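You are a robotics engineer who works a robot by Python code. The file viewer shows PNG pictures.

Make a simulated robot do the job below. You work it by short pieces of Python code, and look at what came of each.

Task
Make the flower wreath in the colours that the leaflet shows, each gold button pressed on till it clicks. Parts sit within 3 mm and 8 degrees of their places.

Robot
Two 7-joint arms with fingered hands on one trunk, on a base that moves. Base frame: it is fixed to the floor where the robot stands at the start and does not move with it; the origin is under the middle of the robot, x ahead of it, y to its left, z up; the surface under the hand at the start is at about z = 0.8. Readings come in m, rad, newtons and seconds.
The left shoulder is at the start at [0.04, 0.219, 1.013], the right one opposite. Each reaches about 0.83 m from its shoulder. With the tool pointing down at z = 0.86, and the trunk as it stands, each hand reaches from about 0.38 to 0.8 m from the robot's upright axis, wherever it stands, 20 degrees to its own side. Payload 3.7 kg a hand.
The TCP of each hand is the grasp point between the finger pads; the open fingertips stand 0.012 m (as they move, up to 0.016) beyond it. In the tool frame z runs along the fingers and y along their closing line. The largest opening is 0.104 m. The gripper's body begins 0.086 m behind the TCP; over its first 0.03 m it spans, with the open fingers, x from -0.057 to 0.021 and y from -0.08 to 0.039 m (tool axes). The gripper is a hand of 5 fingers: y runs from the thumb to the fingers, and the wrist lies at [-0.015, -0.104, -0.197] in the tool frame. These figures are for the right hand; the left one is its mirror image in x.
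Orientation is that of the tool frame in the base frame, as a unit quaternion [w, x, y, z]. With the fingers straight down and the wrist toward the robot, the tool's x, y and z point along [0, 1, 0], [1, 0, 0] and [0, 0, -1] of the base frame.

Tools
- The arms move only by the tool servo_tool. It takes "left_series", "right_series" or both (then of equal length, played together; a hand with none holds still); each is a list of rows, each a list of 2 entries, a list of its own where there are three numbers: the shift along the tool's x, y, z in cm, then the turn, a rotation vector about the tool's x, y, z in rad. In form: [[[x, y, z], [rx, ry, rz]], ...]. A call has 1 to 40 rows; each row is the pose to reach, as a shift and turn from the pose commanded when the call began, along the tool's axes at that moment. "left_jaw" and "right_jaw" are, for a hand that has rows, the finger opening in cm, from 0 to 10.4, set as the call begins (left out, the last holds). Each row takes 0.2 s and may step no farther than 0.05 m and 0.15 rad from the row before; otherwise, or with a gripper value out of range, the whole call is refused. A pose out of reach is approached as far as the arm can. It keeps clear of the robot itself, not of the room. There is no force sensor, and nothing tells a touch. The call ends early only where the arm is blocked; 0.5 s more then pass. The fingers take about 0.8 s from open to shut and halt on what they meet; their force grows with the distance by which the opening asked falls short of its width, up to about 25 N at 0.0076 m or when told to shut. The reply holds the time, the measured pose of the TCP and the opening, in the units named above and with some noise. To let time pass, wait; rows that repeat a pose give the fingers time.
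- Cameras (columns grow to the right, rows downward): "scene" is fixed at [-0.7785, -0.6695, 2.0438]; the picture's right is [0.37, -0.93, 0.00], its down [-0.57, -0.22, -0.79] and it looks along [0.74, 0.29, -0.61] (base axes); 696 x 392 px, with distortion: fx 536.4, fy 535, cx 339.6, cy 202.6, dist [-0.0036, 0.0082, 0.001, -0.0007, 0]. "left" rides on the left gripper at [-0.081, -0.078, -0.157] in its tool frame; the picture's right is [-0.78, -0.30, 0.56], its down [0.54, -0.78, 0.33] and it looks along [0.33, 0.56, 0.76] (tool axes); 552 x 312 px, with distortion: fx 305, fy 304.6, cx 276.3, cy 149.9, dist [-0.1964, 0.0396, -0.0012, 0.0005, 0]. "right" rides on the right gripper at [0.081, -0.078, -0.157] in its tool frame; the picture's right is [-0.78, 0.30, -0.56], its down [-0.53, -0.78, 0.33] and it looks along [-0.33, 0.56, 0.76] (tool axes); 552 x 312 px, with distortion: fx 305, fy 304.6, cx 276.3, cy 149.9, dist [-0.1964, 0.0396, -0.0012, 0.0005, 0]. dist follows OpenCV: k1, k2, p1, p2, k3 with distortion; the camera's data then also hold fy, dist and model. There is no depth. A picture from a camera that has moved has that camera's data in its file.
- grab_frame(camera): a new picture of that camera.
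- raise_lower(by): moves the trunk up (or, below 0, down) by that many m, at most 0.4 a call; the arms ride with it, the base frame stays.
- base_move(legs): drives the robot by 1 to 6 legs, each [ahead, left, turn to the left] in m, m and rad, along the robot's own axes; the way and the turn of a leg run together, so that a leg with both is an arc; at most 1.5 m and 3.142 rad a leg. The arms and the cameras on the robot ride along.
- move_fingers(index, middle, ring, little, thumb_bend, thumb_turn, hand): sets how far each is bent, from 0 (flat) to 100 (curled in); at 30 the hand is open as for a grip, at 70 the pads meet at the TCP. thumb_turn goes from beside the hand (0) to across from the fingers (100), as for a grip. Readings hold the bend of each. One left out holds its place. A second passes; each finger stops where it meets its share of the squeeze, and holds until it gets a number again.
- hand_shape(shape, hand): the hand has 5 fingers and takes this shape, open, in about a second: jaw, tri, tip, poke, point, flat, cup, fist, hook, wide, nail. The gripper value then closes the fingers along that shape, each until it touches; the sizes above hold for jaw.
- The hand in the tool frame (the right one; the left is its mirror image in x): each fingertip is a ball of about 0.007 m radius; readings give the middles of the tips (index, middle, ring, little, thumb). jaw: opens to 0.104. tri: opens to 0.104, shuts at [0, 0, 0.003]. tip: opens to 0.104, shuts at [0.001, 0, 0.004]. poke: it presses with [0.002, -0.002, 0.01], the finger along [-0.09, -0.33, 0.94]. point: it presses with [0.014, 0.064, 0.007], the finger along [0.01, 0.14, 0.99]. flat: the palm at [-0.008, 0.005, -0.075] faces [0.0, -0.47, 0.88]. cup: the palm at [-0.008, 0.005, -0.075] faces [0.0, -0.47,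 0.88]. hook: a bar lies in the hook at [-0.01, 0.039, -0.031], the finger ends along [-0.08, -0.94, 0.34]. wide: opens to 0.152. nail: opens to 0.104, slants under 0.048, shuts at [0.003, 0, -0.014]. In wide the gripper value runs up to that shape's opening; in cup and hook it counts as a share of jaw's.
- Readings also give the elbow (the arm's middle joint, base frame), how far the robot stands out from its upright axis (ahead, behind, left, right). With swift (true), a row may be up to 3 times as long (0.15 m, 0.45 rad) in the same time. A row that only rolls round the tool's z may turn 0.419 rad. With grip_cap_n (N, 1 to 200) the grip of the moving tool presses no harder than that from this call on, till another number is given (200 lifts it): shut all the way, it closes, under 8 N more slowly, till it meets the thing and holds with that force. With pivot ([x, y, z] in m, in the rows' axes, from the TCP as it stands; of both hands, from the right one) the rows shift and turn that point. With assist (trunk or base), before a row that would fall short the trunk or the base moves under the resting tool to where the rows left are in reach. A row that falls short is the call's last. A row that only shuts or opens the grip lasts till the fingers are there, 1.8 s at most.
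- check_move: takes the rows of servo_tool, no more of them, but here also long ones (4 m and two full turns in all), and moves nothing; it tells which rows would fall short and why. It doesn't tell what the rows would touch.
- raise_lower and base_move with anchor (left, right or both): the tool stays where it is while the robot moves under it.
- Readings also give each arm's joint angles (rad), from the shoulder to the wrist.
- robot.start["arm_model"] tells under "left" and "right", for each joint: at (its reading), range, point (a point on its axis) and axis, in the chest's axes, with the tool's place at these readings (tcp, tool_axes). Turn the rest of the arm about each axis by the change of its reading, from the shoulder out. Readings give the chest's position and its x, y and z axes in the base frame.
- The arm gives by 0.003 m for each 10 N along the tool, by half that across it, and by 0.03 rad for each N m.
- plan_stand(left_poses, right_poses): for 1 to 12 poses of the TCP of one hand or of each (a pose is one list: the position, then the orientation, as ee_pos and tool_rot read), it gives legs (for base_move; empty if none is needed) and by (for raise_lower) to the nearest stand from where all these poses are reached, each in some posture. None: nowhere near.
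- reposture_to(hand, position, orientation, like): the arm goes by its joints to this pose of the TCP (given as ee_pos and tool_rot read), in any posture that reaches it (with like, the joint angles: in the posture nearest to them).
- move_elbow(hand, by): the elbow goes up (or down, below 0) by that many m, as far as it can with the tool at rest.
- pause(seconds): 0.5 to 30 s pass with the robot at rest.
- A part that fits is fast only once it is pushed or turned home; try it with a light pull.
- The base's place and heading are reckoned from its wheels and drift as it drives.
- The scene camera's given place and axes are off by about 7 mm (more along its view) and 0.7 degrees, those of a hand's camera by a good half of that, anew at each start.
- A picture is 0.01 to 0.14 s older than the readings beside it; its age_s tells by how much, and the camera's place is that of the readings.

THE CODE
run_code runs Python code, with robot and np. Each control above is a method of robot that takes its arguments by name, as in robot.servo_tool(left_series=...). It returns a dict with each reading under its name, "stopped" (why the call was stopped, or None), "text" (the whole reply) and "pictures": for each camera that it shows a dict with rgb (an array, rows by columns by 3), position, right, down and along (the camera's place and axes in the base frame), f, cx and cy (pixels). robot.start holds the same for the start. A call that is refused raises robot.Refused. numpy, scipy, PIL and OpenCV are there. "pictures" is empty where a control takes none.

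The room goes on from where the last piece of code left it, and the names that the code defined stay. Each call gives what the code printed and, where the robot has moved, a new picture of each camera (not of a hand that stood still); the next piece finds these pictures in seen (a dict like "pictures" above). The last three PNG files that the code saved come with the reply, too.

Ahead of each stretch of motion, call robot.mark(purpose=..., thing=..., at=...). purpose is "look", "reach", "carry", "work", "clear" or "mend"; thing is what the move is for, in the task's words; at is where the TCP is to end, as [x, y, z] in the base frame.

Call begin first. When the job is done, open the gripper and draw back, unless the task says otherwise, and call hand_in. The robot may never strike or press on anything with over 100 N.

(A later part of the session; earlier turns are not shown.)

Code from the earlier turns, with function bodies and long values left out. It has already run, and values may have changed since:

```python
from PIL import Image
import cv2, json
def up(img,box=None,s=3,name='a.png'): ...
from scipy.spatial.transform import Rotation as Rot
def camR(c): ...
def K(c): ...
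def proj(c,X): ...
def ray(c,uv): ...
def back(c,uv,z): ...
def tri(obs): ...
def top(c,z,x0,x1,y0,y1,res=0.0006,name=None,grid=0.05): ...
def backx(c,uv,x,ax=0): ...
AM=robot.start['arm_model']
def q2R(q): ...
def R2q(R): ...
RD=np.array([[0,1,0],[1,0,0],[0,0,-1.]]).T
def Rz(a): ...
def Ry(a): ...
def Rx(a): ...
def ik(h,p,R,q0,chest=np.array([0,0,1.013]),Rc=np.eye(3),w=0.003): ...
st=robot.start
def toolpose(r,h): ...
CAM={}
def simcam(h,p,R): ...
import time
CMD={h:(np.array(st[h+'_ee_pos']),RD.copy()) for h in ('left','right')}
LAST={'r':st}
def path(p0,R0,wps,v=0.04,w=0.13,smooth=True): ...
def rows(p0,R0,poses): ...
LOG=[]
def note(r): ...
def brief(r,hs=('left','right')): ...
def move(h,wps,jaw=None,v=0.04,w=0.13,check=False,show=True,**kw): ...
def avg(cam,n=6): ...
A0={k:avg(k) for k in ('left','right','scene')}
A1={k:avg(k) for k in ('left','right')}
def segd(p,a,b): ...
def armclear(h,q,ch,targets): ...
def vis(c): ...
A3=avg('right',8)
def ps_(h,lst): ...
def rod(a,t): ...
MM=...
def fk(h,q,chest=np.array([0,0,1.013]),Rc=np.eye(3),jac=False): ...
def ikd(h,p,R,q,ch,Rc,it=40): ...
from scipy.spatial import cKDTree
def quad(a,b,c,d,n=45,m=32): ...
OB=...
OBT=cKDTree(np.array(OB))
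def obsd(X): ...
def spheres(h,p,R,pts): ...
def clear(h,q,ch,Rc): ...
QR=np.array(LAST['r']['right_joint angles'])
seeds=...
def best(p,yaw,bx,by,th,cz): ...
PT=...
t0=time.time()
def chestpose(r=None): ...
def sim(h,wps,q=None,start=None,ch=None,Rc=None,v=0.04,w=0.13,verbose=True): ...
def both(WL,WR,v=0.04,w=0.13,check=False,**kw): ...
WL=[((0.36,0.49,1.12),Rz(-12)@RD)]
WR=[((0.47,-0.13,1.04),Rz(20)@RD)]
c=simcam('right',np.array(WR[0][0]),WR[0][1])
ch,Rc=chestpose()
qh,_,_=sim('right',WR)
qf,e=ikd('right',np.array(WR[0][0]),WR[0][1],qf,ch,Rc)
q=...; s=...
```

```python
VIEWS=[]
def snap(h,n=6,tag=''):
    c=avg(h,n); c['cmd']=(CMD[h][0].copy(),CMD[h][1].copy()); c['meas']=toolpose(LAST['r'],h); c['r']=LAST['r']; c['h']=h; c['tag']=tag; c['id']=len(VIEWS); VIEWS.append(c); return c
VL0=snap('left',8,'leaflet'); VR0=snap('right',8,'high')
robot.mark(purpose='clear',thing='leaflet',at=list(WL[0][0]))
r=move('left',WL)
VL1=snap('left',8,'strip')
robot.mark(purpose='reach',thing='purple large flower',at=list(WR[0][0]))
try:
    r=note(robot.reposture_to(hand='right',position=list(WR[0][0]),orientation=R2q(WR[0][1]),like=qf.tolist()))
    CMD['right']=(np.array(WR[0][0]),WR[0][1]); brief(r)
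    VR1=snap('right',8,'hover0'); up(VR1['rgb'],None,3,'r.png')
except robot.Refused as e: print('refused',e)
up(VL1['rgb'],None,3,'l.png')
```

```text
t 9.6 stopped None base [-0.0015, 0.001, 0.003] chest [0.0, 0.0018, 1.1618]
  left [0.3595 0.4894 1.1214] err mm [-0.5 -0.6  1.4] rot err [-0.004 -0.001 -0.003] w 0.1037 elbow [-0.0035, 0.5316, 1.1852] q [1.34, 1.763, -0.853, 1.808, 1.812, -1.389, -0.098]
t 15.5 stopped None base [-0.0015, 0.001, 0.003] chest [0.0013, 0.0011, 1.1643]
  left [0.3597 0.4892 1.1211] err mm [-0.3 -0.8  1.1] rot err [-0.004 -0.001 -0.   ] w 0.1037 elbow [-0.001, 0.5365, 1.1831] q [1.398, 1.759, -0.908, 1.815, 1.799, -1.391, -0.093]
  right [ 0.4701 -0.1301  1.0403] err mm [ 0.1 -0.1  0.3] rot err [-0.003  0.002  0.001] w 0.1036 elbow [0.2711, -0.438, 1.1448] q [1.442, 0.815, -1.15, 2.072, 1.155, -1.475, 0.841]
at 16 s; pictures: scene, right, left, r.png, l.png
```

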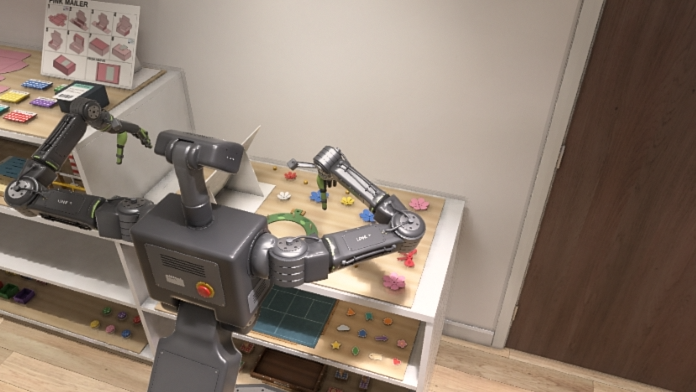

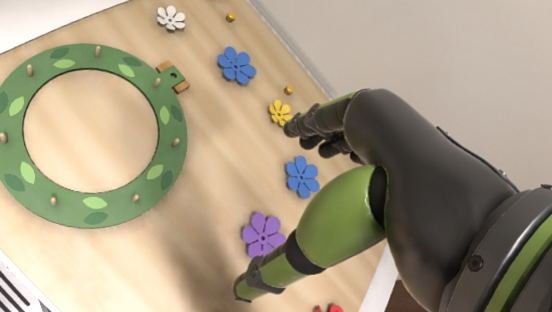

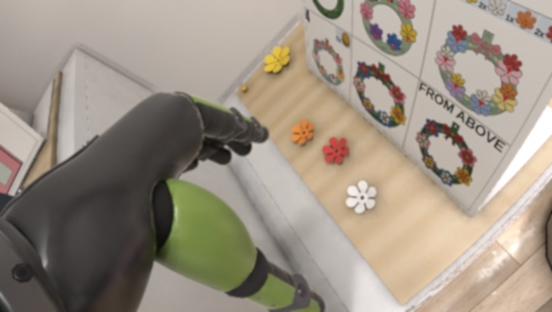

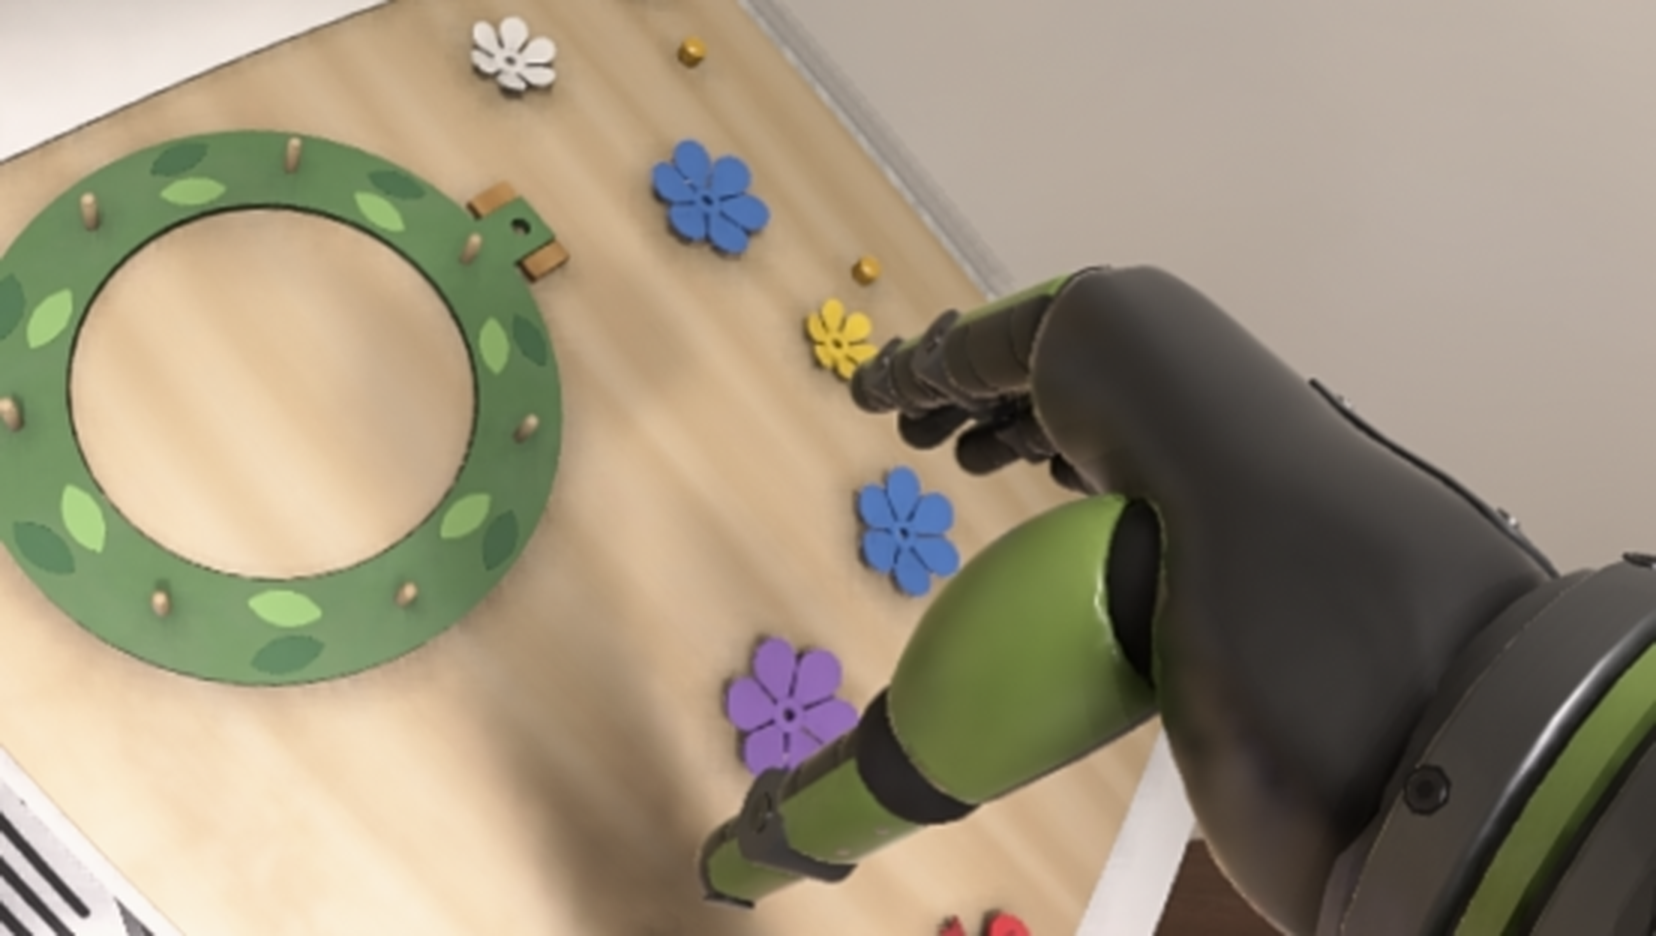

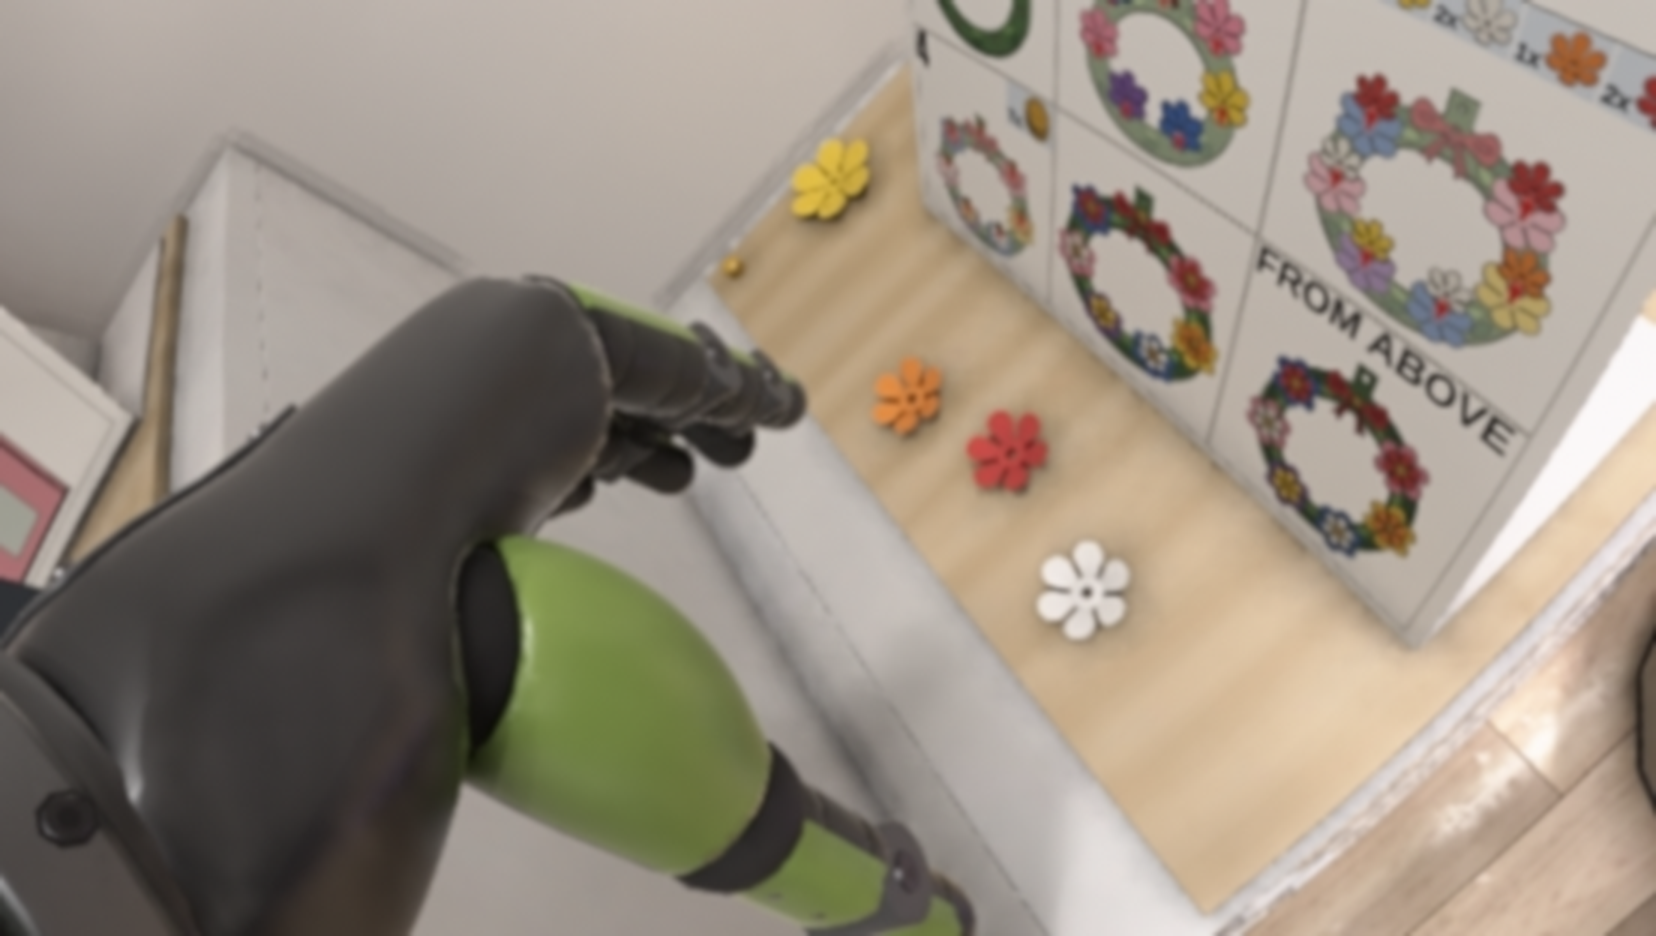

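```python
for c in VIEWS:
    for nm in ('cmd','meas'):
        p,R=c[nm]; print(c['h'],c['tag'],nm,(R.T@(c['position']-p)).round(4),Rot.from_matrix((camR(c)@R)@CAM[c['h']][1].T).as_rotvec().round(4))
print(A1['right']['position'],VR0['position'],A3['position'], seen['right']['position'],VR1['position'])
print(A1['right']['along'],VR0['along'],A3['along'])
up(VR1['rgb'],(0,30,200,240),7,'a.png')
top(VL1,0.805,0.25,0.92,0.2,0.7,0.0006,'l.png')
```

```text
left leaflet cmd [-0.08   -0.079  -0.1588] [ 0.0025 -0.0027 -0.0005]
left leaflet meas [-0.081  -0.0799 -0.1597] [-0.0012 -0.0017  0.0007]
right high cmd [ 0.0845 -0.0777 -0.1558] [0.0015 0.     0.0003]
right high meas [ 0.0822 -0.0791 -0.1555] [-0.0007 -0.0015 -0.0007]
left strip cmd [-0.0787 -0.079  -0.1582] [-0.0052 -0.0038  0.001 ]
left strip meas [-0.0789 -0.0781 -0.1566] [-0.0009 -0.0006  0.0004]
right hover0 cmd [ 0.081  -0.0773 -0.157 ] [-0.     -0.0023  0.0014]
right hover0 meas [ 0.0808 -0.0778 -0.1566] [-0.0028 -0.0025 -0.0015]
[ 0.3573 -0.1496  1.4372] [ 0.3571 -0.1463  1.437 ] [ 0.3571 -0.1463  1.437 ] [ 0.3697 -0.0803  1.197 ] [ 0.3697 -0.0803  1.197 ]
[ 0.5537 -0.3334 -0.7631] [ 0.554  -0.3346 -0.7623] [ 0.554  -0.3346 -0.7623]
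at 16 s; pictures: a.png, l.png
```

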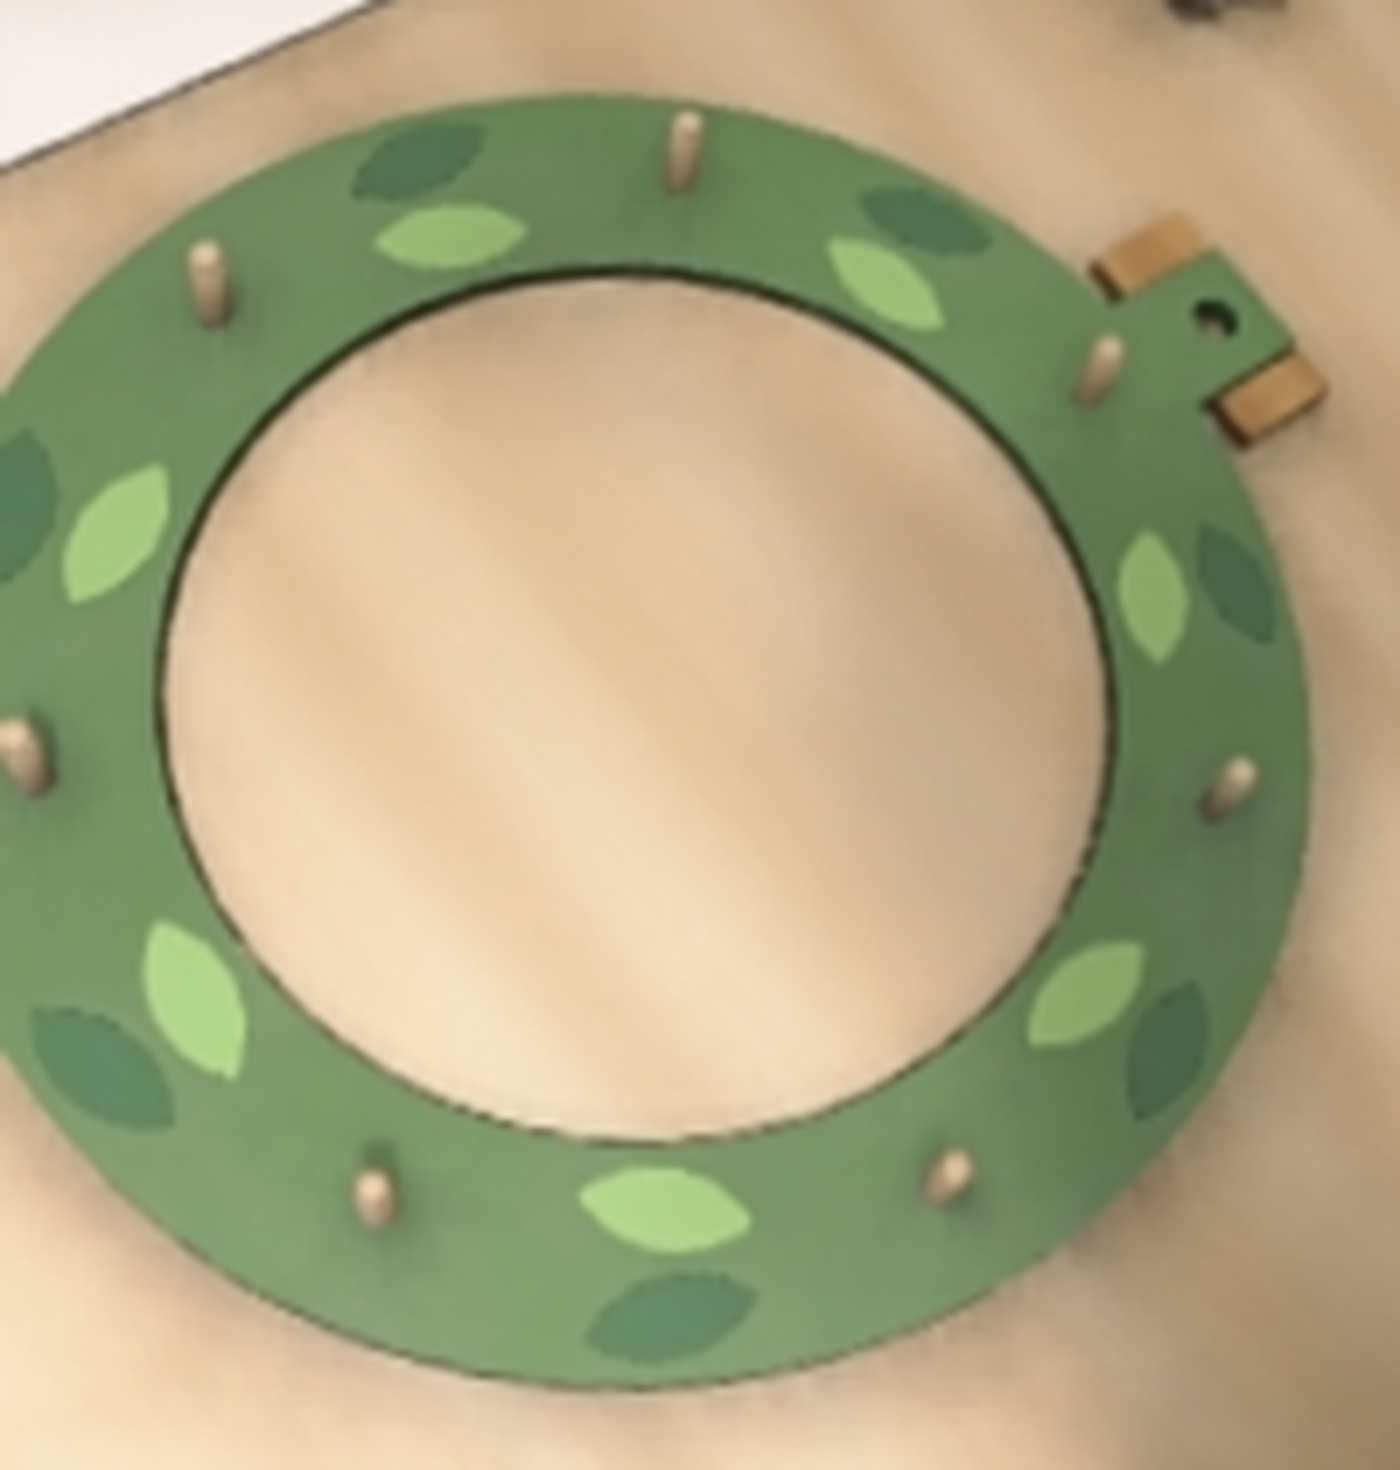

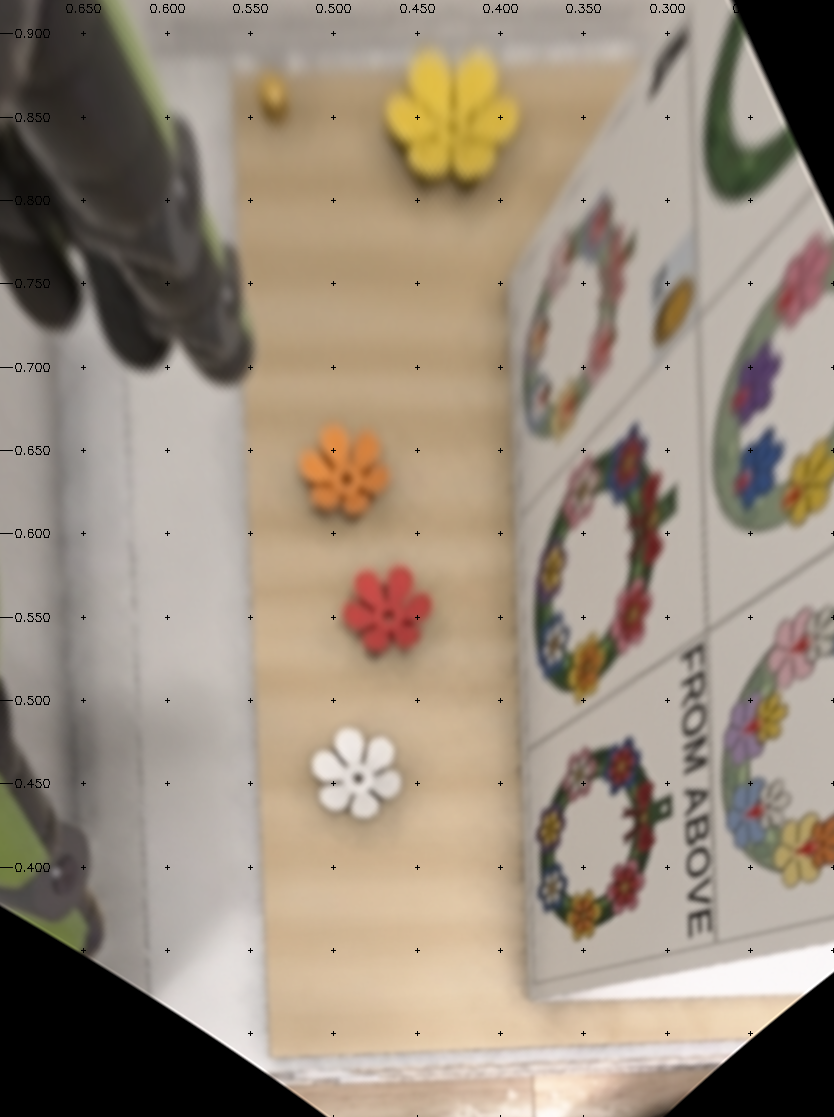

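```python
W=[((0.563,-0.222,0.875),Rz(32)@RD)]
robot.mark(purpose='reach',thing='purple large flower',at=[0.563,-0.222,0.815])
r=note(robot.hand_shape(shape='tip',hand='right')); print(r['right_fingertips'],r['right_bend'],r['right_gripper_width'])
VR2=snap('right',6,'hover0 tip')
r=move('right',W,jaw=8.0); print(r['right_fingertips'],r['right_bend'])
VR3=snap('right',8,'over purple'); up(VR3['rgb'],None,3,'r.png')
```

```text
[[0.0005, 0.0575, 0.0023], [-0.009, -0.0041, -0.043], [-0.0249, -0.0075, -0.052], [-0.0377, -0.0093, -0.0561], [-0.0005, -0.0584, 0.0026]] [31.0, 90.0, 93.0, 92.0, 30.0, 97.0] 0.103
t 18.2 stopped None base [-0.0015, 0.001, 0.003] chest [0.0014, 0.0008, 1.1643]
  right [ 0.5618 -0.2212  0.8752] err mm [-1.2  0.8  0.2] rot err [-0.002  0.001 -0.003] w 0.081 elbow [0.2387, -0.4534, 1.0755] q [1.117, 0.89, -1.208, 1.597, 1.216, -0.935, 0.124]
[[0.0014, 0.047, 0.0041], [-0.0098, -0.0043, -0.047], [-0.0249, -0.0067, -0.0549], [-0.0361, -0.0072, -0.0614], [0.0, -0.0485, 0.0031]] [39.0, 93.0, 95.0, 96.0, 39.0, 99.0]
at 18 s; pictures: scene, right, r.png
```

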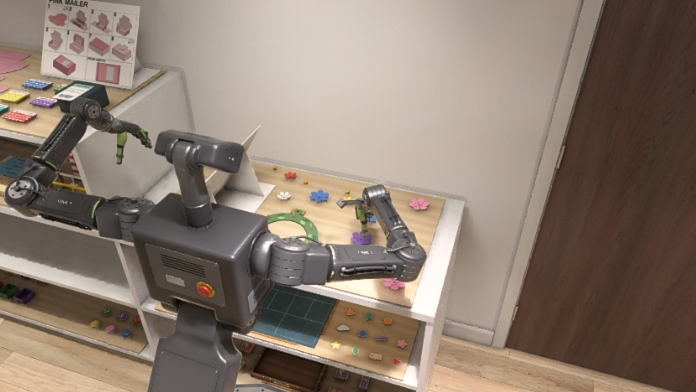

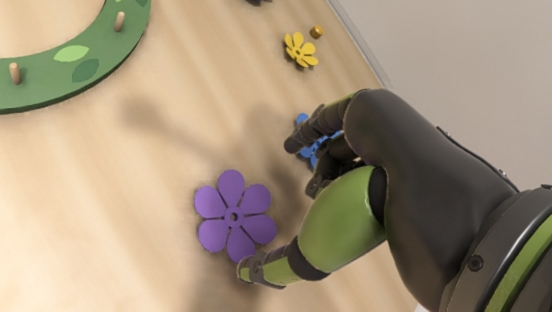

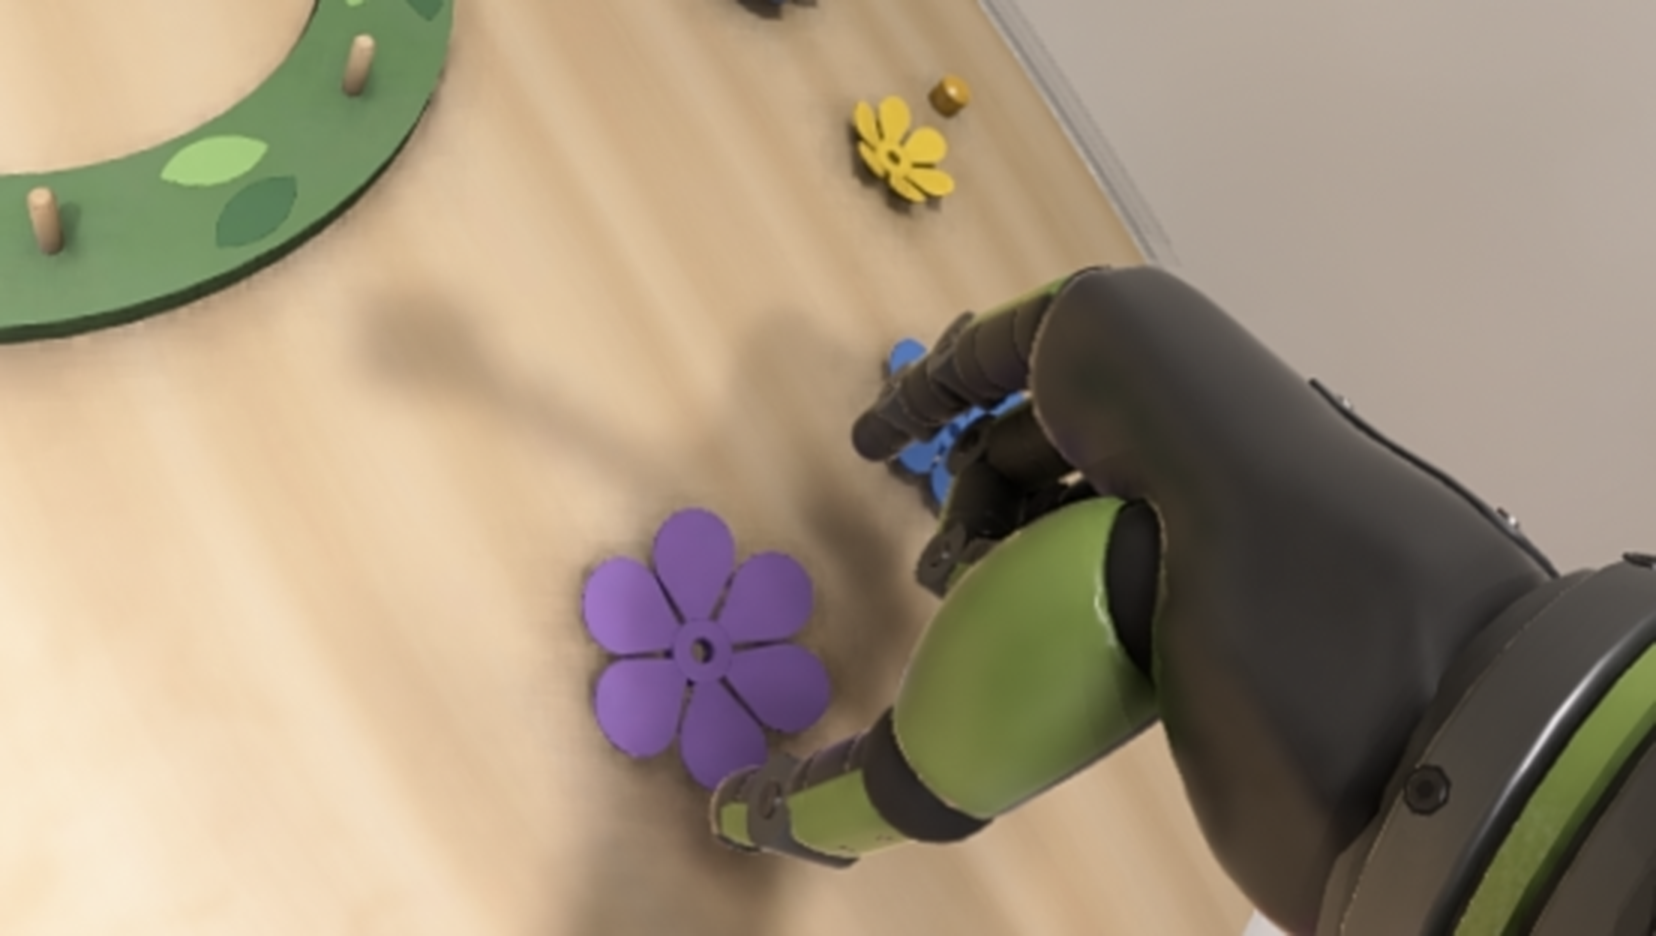

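```python
VR3=snap('right',16,'over purple')
up(VR3['rgb'],(185,160,305,295),10,'a.png')
up(VR3['rgb'],(0,0,160,120),10,'b.png')
up(VR3['rgb'],(270,10,340,80),14,'c.png')
```

```text
at 18 s; pictures: a.png, b.png, c.png
```

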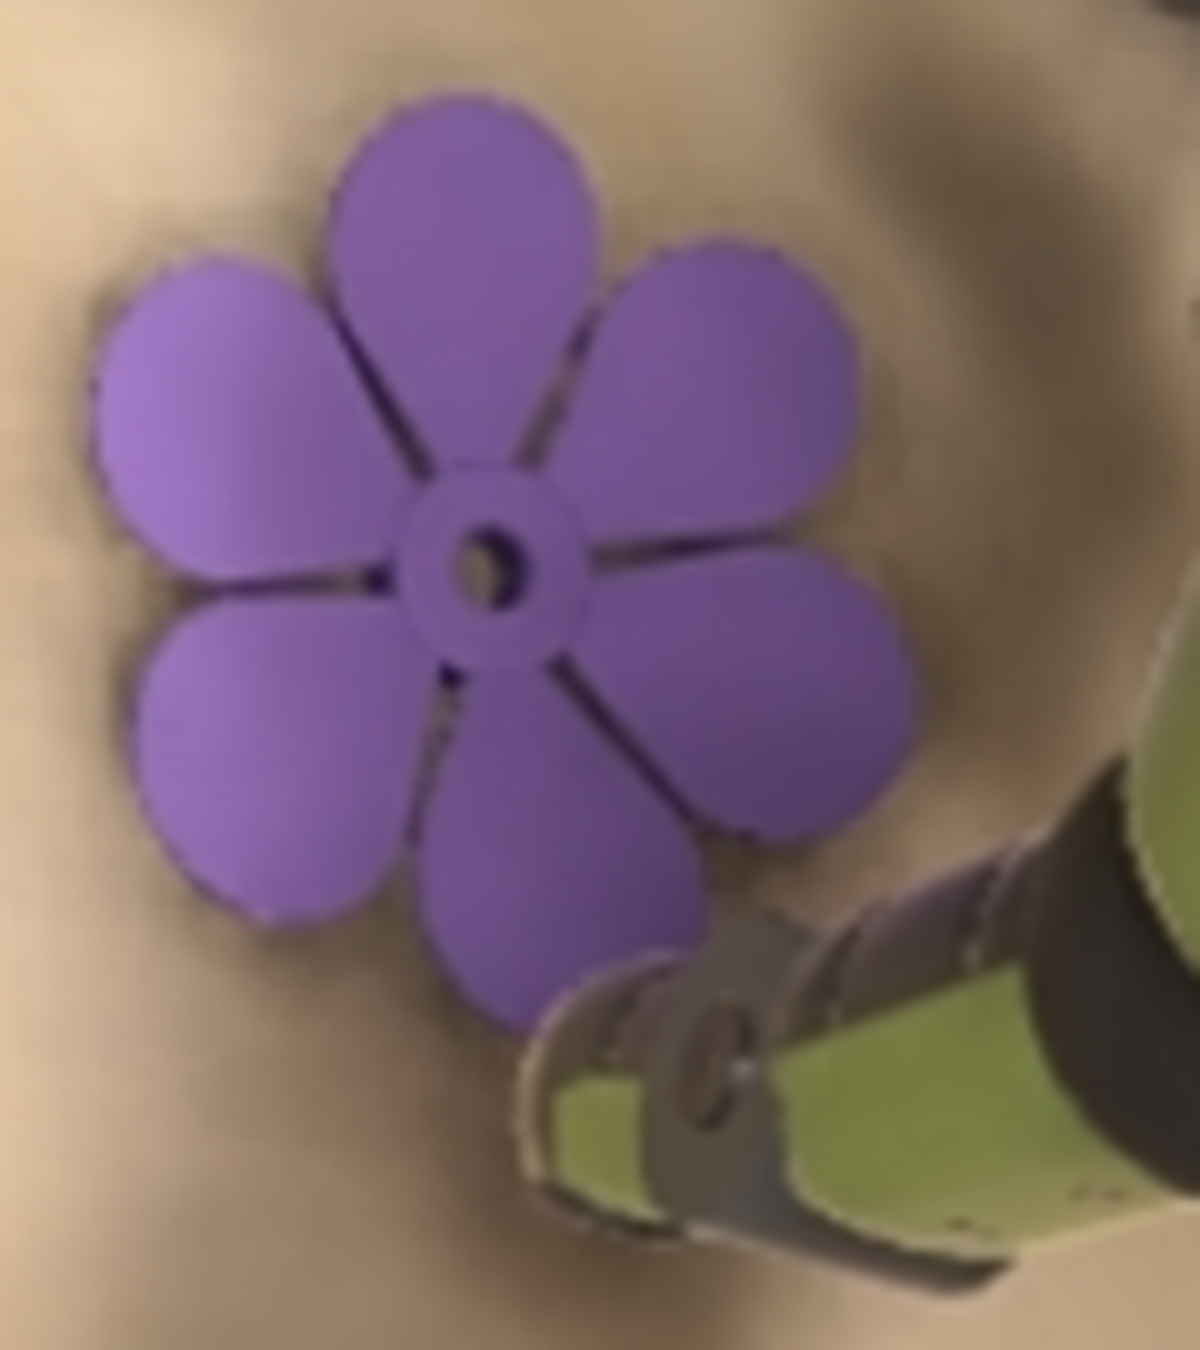

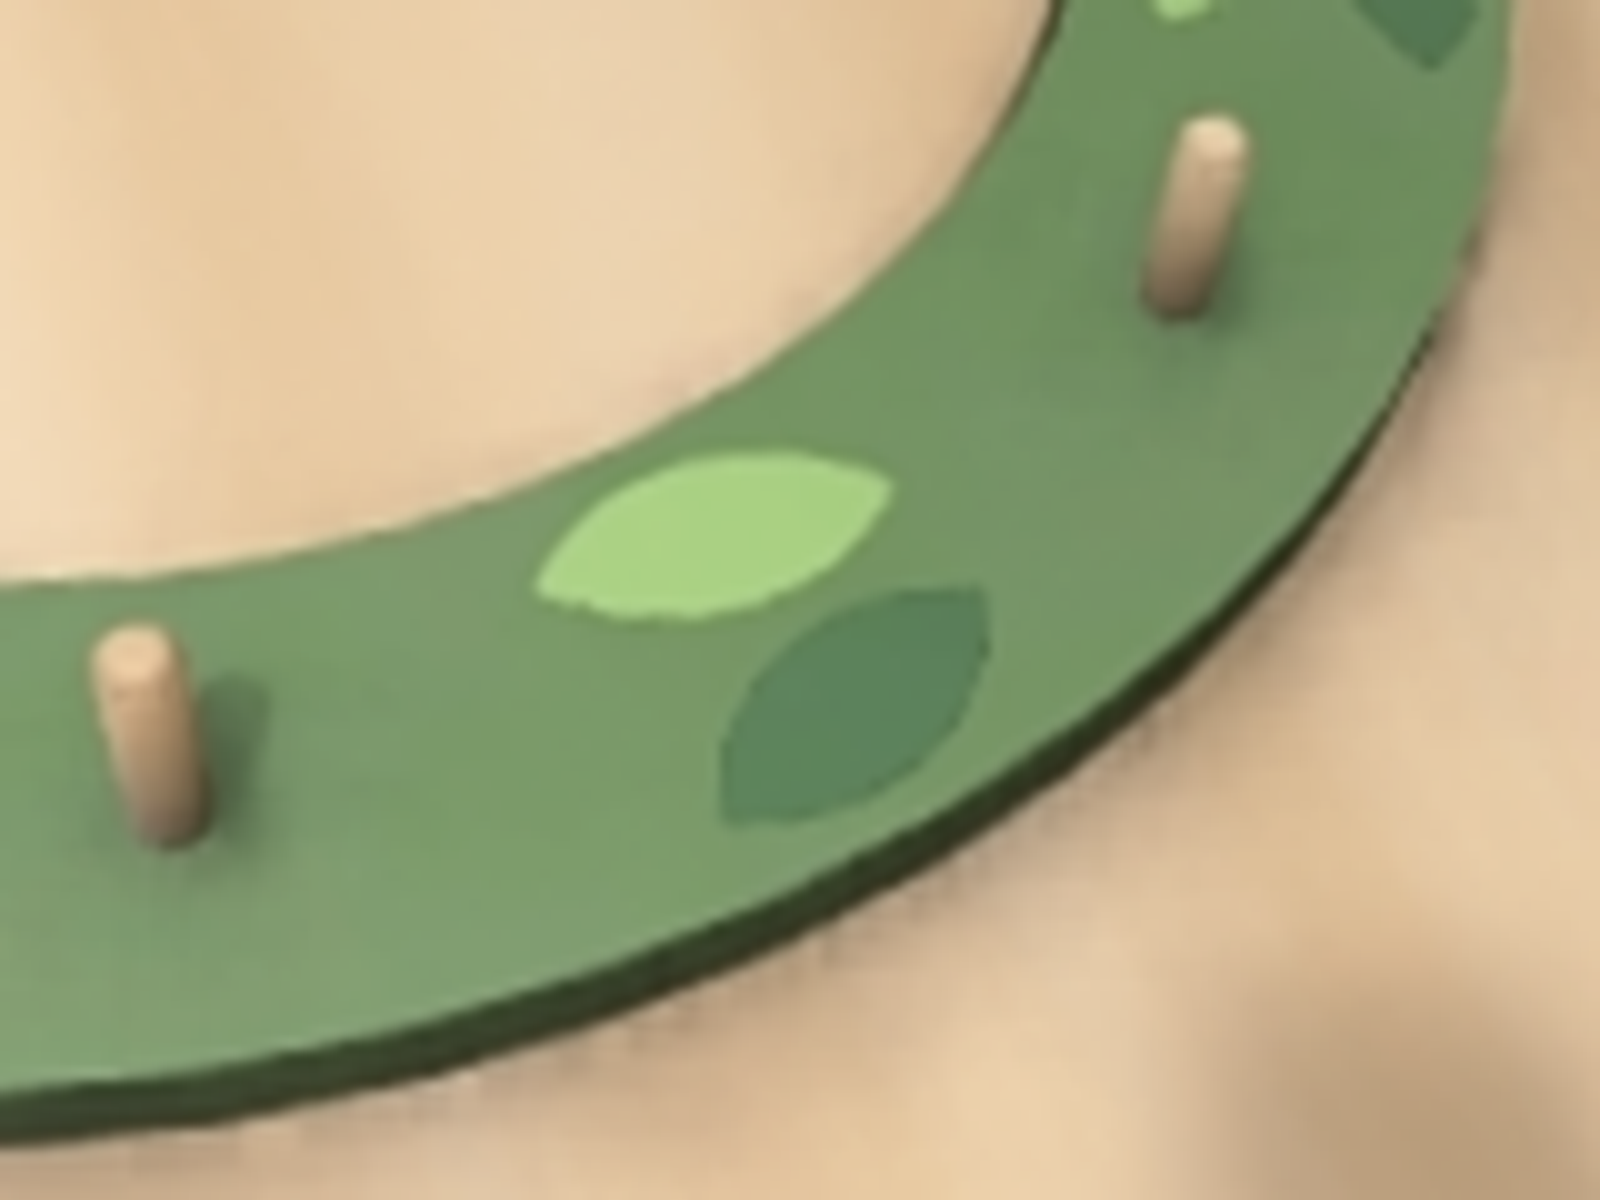

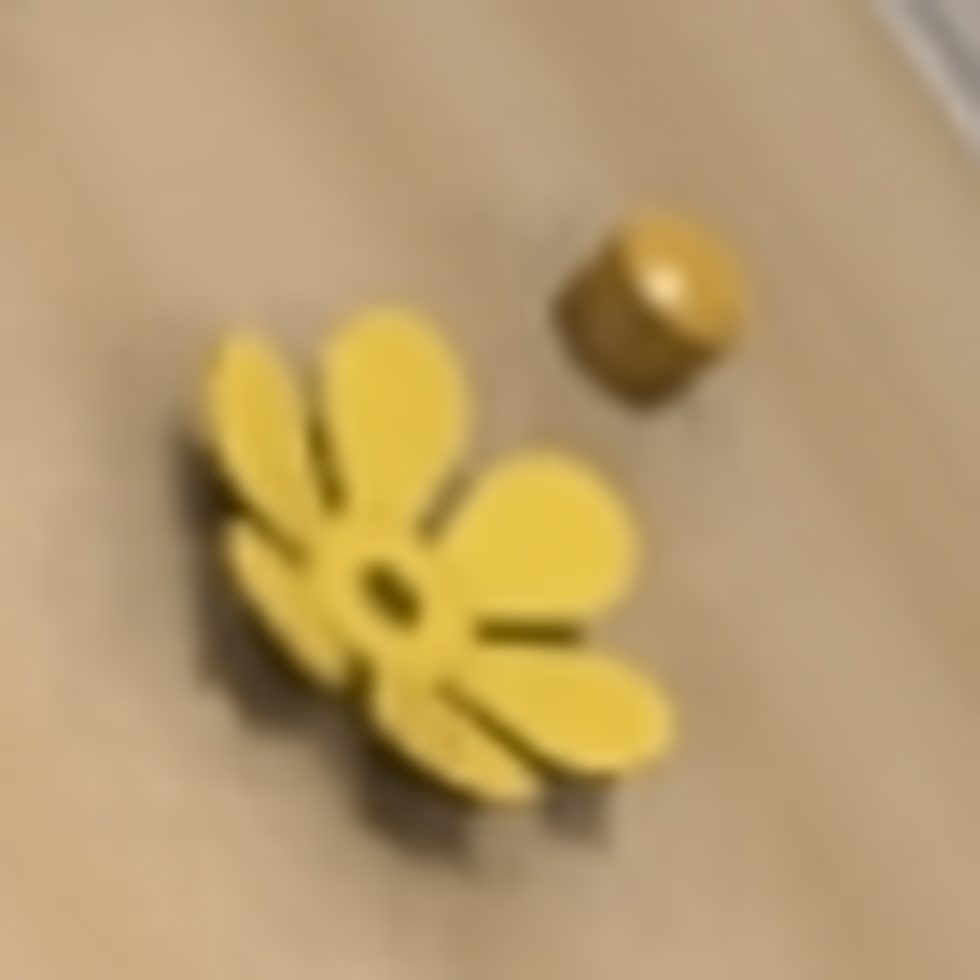

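```python
from scipy.ndimage import map_coordinates
def rv2R(v): return Rot.from_rotvec(v).as_matrix()
def R2rv(R): return Rot.from_matrix(R).as_rotvec()
def orth(M): u,_,vt=np.linalg.svd(M); return u@vt
# nominal mounts
NOM={}
Ms=[camR(c)@c['meas'][1] for c in VIEWS if c['h']=='right']+[CAM['right'][1]]
Sx=np.diag([-1,1,1.])
Ms+=[Sx@(camR(c)@c['meas'][1])@Sx for c in VIEWS if c['h']=='left']+[Sx@CAM['left'][1]@Sx]
M=orth(np.mean(Ms,0)); print(M.round(4))
NOM['right']=(np.array([0.081,-0.078,-0.157]),M); NOM['left']=(np.array([-0.081,-0.078,-0.157]),Sx@M@Sx)
def tool_est(c):
    h=c['h']; Rk=orth(camR(c).T@NOM[h][1]); pk=c['position']-Rk@NOM[h][0]
    L=[(pk,Rk),c['meas']]
    if c.get('cmd') is not None and np.linalg.norm(c['cmd'][0]-(pk+c['meas'][0])/2)<0.004: L.append(c['cmd'])
    return np.mean([l[0] for l in L],0),orth(np.mean([l[1] for l in L],0))
for h in ('left','right'):
    for A,r in ((A0,st),(A1,LOG[0])):
        c=A[h]; c.update(h=h,meas=toolpose(r,h),cmd=None,r=r,tag='early',id=len(VIEWS)); VIEWS.append(c)
HE={'left':np.zeros(6),'right':np.zeros(6)}
def mkcam(c,he=None,d=None,pose=None):
    h=c['h']; he=HE[h] if he is None else he
    if 'T' not in c: c['T']=tool_est(c)
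    p,R=pose or c['T']
    if d is not None: p=p+d[:3]; R=rv2R(d[3:])@R
    M=NOM[h][1]@rv2R(he[3:]).T@R.T
    return dict(rgb=c['rgb'],f=c['f'],fy=c['fy'],cx=c['cx'],cy=c['cy'],dist=c['dist'],position=p+R@(NOM[h][0]+he[:3]),right=M[0],down=M[1],along=M[2],tool=(p,R))
# shapes: origin = hub top centre
SH={'L':np.array([0.0265,0.005,0.28,0.0122,0.0031]),'S':np.array([0.0185,0.005,0.45,0.008,0.0031])}
def flower_pts(sh,span=85,n=11,hole=True):
    Lc,zc,al,rp,rh=sh; a=np.radians(np.linspace(-span,span,n))
    u=np.array([np.cos(al),0,np.sin(al)]); v=np.array([0,1,0.])
    N=np.cos(a)[:,None]*u+np.sin(a)[:,None]*v; T=-np.sin(a)[:,None]*u+np.cos(a)[:,None]*v
    X=np.array([Lc,0,zc])+rp*N
    Xs=[X@Rz(60*k).T for k in range(6)]; Ts=[T@Rz(60*k).T for k in range(6)]
    if hole:
        b=np.linspace(0,2*np.pi,10,endpoint=False); Xs.append(rh*np.c_[np.cos(b),np.sin(b),0*b]); Ts.append(-np.c_[-np.sin(b),np.cos(b),0*b])
    return np.vstack(Xs),np.vstack(Ts)   # tangent: material on the left seen from above
def leaf_pts(r0,a0,t0,hl,hw):
    s=np.array([-.7,-.35,0,.35,.7]); X=[];T=[]
    for sg in (1,-1):
        X.append(np.c_[-sg*s*hl,sg*hw*(1-s*s),0*s]); T.append(np.c_[-sg*hl+0*s,-2*sg*hw*s,0*s])
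    X=np.vstack(X)@Rz(np.degrees(t0)).T+[r0,0,0]; T=np.vstack(T)@Rz(np.degrees(t0)).T; T/=np.linalg.norm(T,axis=1)[:,None]
    return X@Rz(np.degrees(a0)).T,T@Rz(np.degrees(a0)).T
def ring_pts(s):
    b=np.linspace(0,2*np.pi,56,endpoint=False); C=np.c_[np.cos(b),np.sin(b),0*b]; Tn=np.c_[-np.sin(b),np.cos(b),0*b]
    X=[C*s[0],(C*s[1])[2:-1]]; T=[-Tn,Tn[2:-1]]; kind=[0]*(56+53)
    for j,pp in enumerate((s[2:7],s[7:12])):
        x,t=leaf_pts(*pp)
        for k in range(7): X.append(x@Rz(360/7*k).T); T.append(t@Rz(360/7*k).T); kind+=[j+1]*10
    return np.vstack(X),np.vstack(T),np.array(kind)
def samp(img,uv):
    return np.stack([map_coordinates(img[...,k].astype(float),[uv[...,1],uv[...,0]],order=3,mode='nearest') for k in range(3)],-1)
def hsv(rgb):
    return cv2.cvtColor((np.clip(rgb,0,255)/255).astype(np.float32).reshape(-1,1,3),cv2.COLOR_RGB2HSV).reshape(np.shape(rgb))
def iscol(rgb,name):
    H=hsv(rgb); h,s,v=H[...,0],H[...,1],H[...,2]
    return {'purple':(h>255)&(h<300)&(s>.2),'blue':(h>200)&(h<240)&(s>.3),'pink':((h>320)&(h<358))&(s>.15)&(s<.62),'red':((h>345)|(h<10))&(s>.5),
     'yellow':(h>40)&(h<60)&(s>.5),'orange':(h>15)&(h<35)&(s>.55),'white':(s<.14)&(v>.42),'green':(h>75)&(h<160)&(s>.15)&(s<.6),'gold':(h>28)&(h<50)&(s>.52),'any':v>-1}[name]
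def find_edges(cam,X,T,col,rad=2.5,outok=False,ins=2.0):
    u=proj(cam,X); t=proj(cam,X+T*1e-4)-u; t/=np.linalg.norm(t,axis=1)[:,None]+1e-12
    n=np.c_[-t[:,1],t[:,0]]   # outward
    s=np.arange(-rad-3,rad+3.01,0.25)
    Pp=samp(cam['rgb'],u[:,None]+n[:,None]*s[None,:,None])
    g=np.zeros(Pp.shape[:2]); g[:,2:-2]=np.linalg.norm(Pp[:,4:]-Pp[:,:-4],axis=-1)
    ok=np.zeros(len(X),bool); off=np.zeros(len(X)); cl=iscol(Pp,col); ki=int(ins*4)
    for i in range(len(X)):
        if not(3<u[i,0]<548 and 3<u[i,1]<308): continue
        gi=g[i]; cand=[k for k in range(12,len(s)-12) if gi[k]>=gi[k-1] and gi[k]>gi[k+1] and gi[k]>7 and cl[i,k-ki] and (outok or not cl[i,k+ki+2])]
        if not cand: continue
        mx=max(gi[k] for k in cand); k=[k for k in cand if gi[k]>0.45*mx][0]
        d=0.5*(gi[k-1]-gi[k+1])/(gi[k-1]-2*gi[k]+gi[k+1]-1e-9); off[i]=s[k]+0.25*d; ok[i]=True
    return ok,u+n*off[:,None],n
def place(X,p): return X@Rz(np.degrees(p[3])).T+p[:3]
def overlay(cam,pts,name=None,s=6,pad=12,box=None,extra=None):
    uv=proj(cam,pts); good=(uv[:,0]>-5)&(uv[:,0]<557)&(uv[:,1]>-5)&(uv[:,1]<317); uv=uv[good]
    if box is None: box=(int(max(0,uv[:,0].min()-pad)),int(max(0,uv[:,1].min()-pad)),int(min(552,uv[:,0].max()+pad)),int(min(312,uv[:,1].max()+pad)))
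    im=Image.fromarray(cam['rgb']).crop(box); im=np.array(im.resize((im.width*s,im.height*s),Image.LANCZOS))
    for u in uv: cv2.circle(im,(int(round((u[0]-box[0]+.5)*s)),int(round((u[1]-box[1]+.5)*s))),2,(0,255,255),-1)
    if extra is not None:
        for u in extra: cv2.circle(im,(int(round((u[0]-box[0]+.5)*s)),int(round((u[1]-box[1]+.5)*s))),2,(255,0,0),-1)
    if name: Image.fromarray(im).save(name)
    return im
for c in VIEWS: print(c['id'],c['h'],c['tag'],tool_est(c)[0].round(4))
top(mkcam(VR1),0.808,0.33,0.66,-0.11,0.2,0.0003,'a.png',0.02)
top(mkcam(VR3),0.808,0.5,0.63,-0.28,-0.15,0.00015,'b.png',0.01)
```

```text
[[-0.776   0.295  -0.5576]
 [-0.5346 -0.7766  0.3332]
 [-0.3347  0.5566  0.7603]]
0 left leaflet [0.4652 0.4659 1.0849]
1 right high [ 0.4351 -0.2289  1.2807]
2 left strip [0.3598 0.4903 1.1208]
3 right hover0 [ 0.4703 -0.13    1.0401]
4 right hover0 tip [ 0.4702 -0.13    1.0401]
5 right over purple [ 0.5625 -0.2219  0.8753]
6 right over purple [ 0.5625 -0.2219  0.8753]
7 left early [0.5395 0.1675 1.0614]
8 left early [0.5402 0.1678 1.2097]
9 right early [ 0.4351 -0.2299  1.131 ]
10 right early [ 0.4351 -0.2303  1.2802]
at 18 s; pictures: a.png, b.png
```

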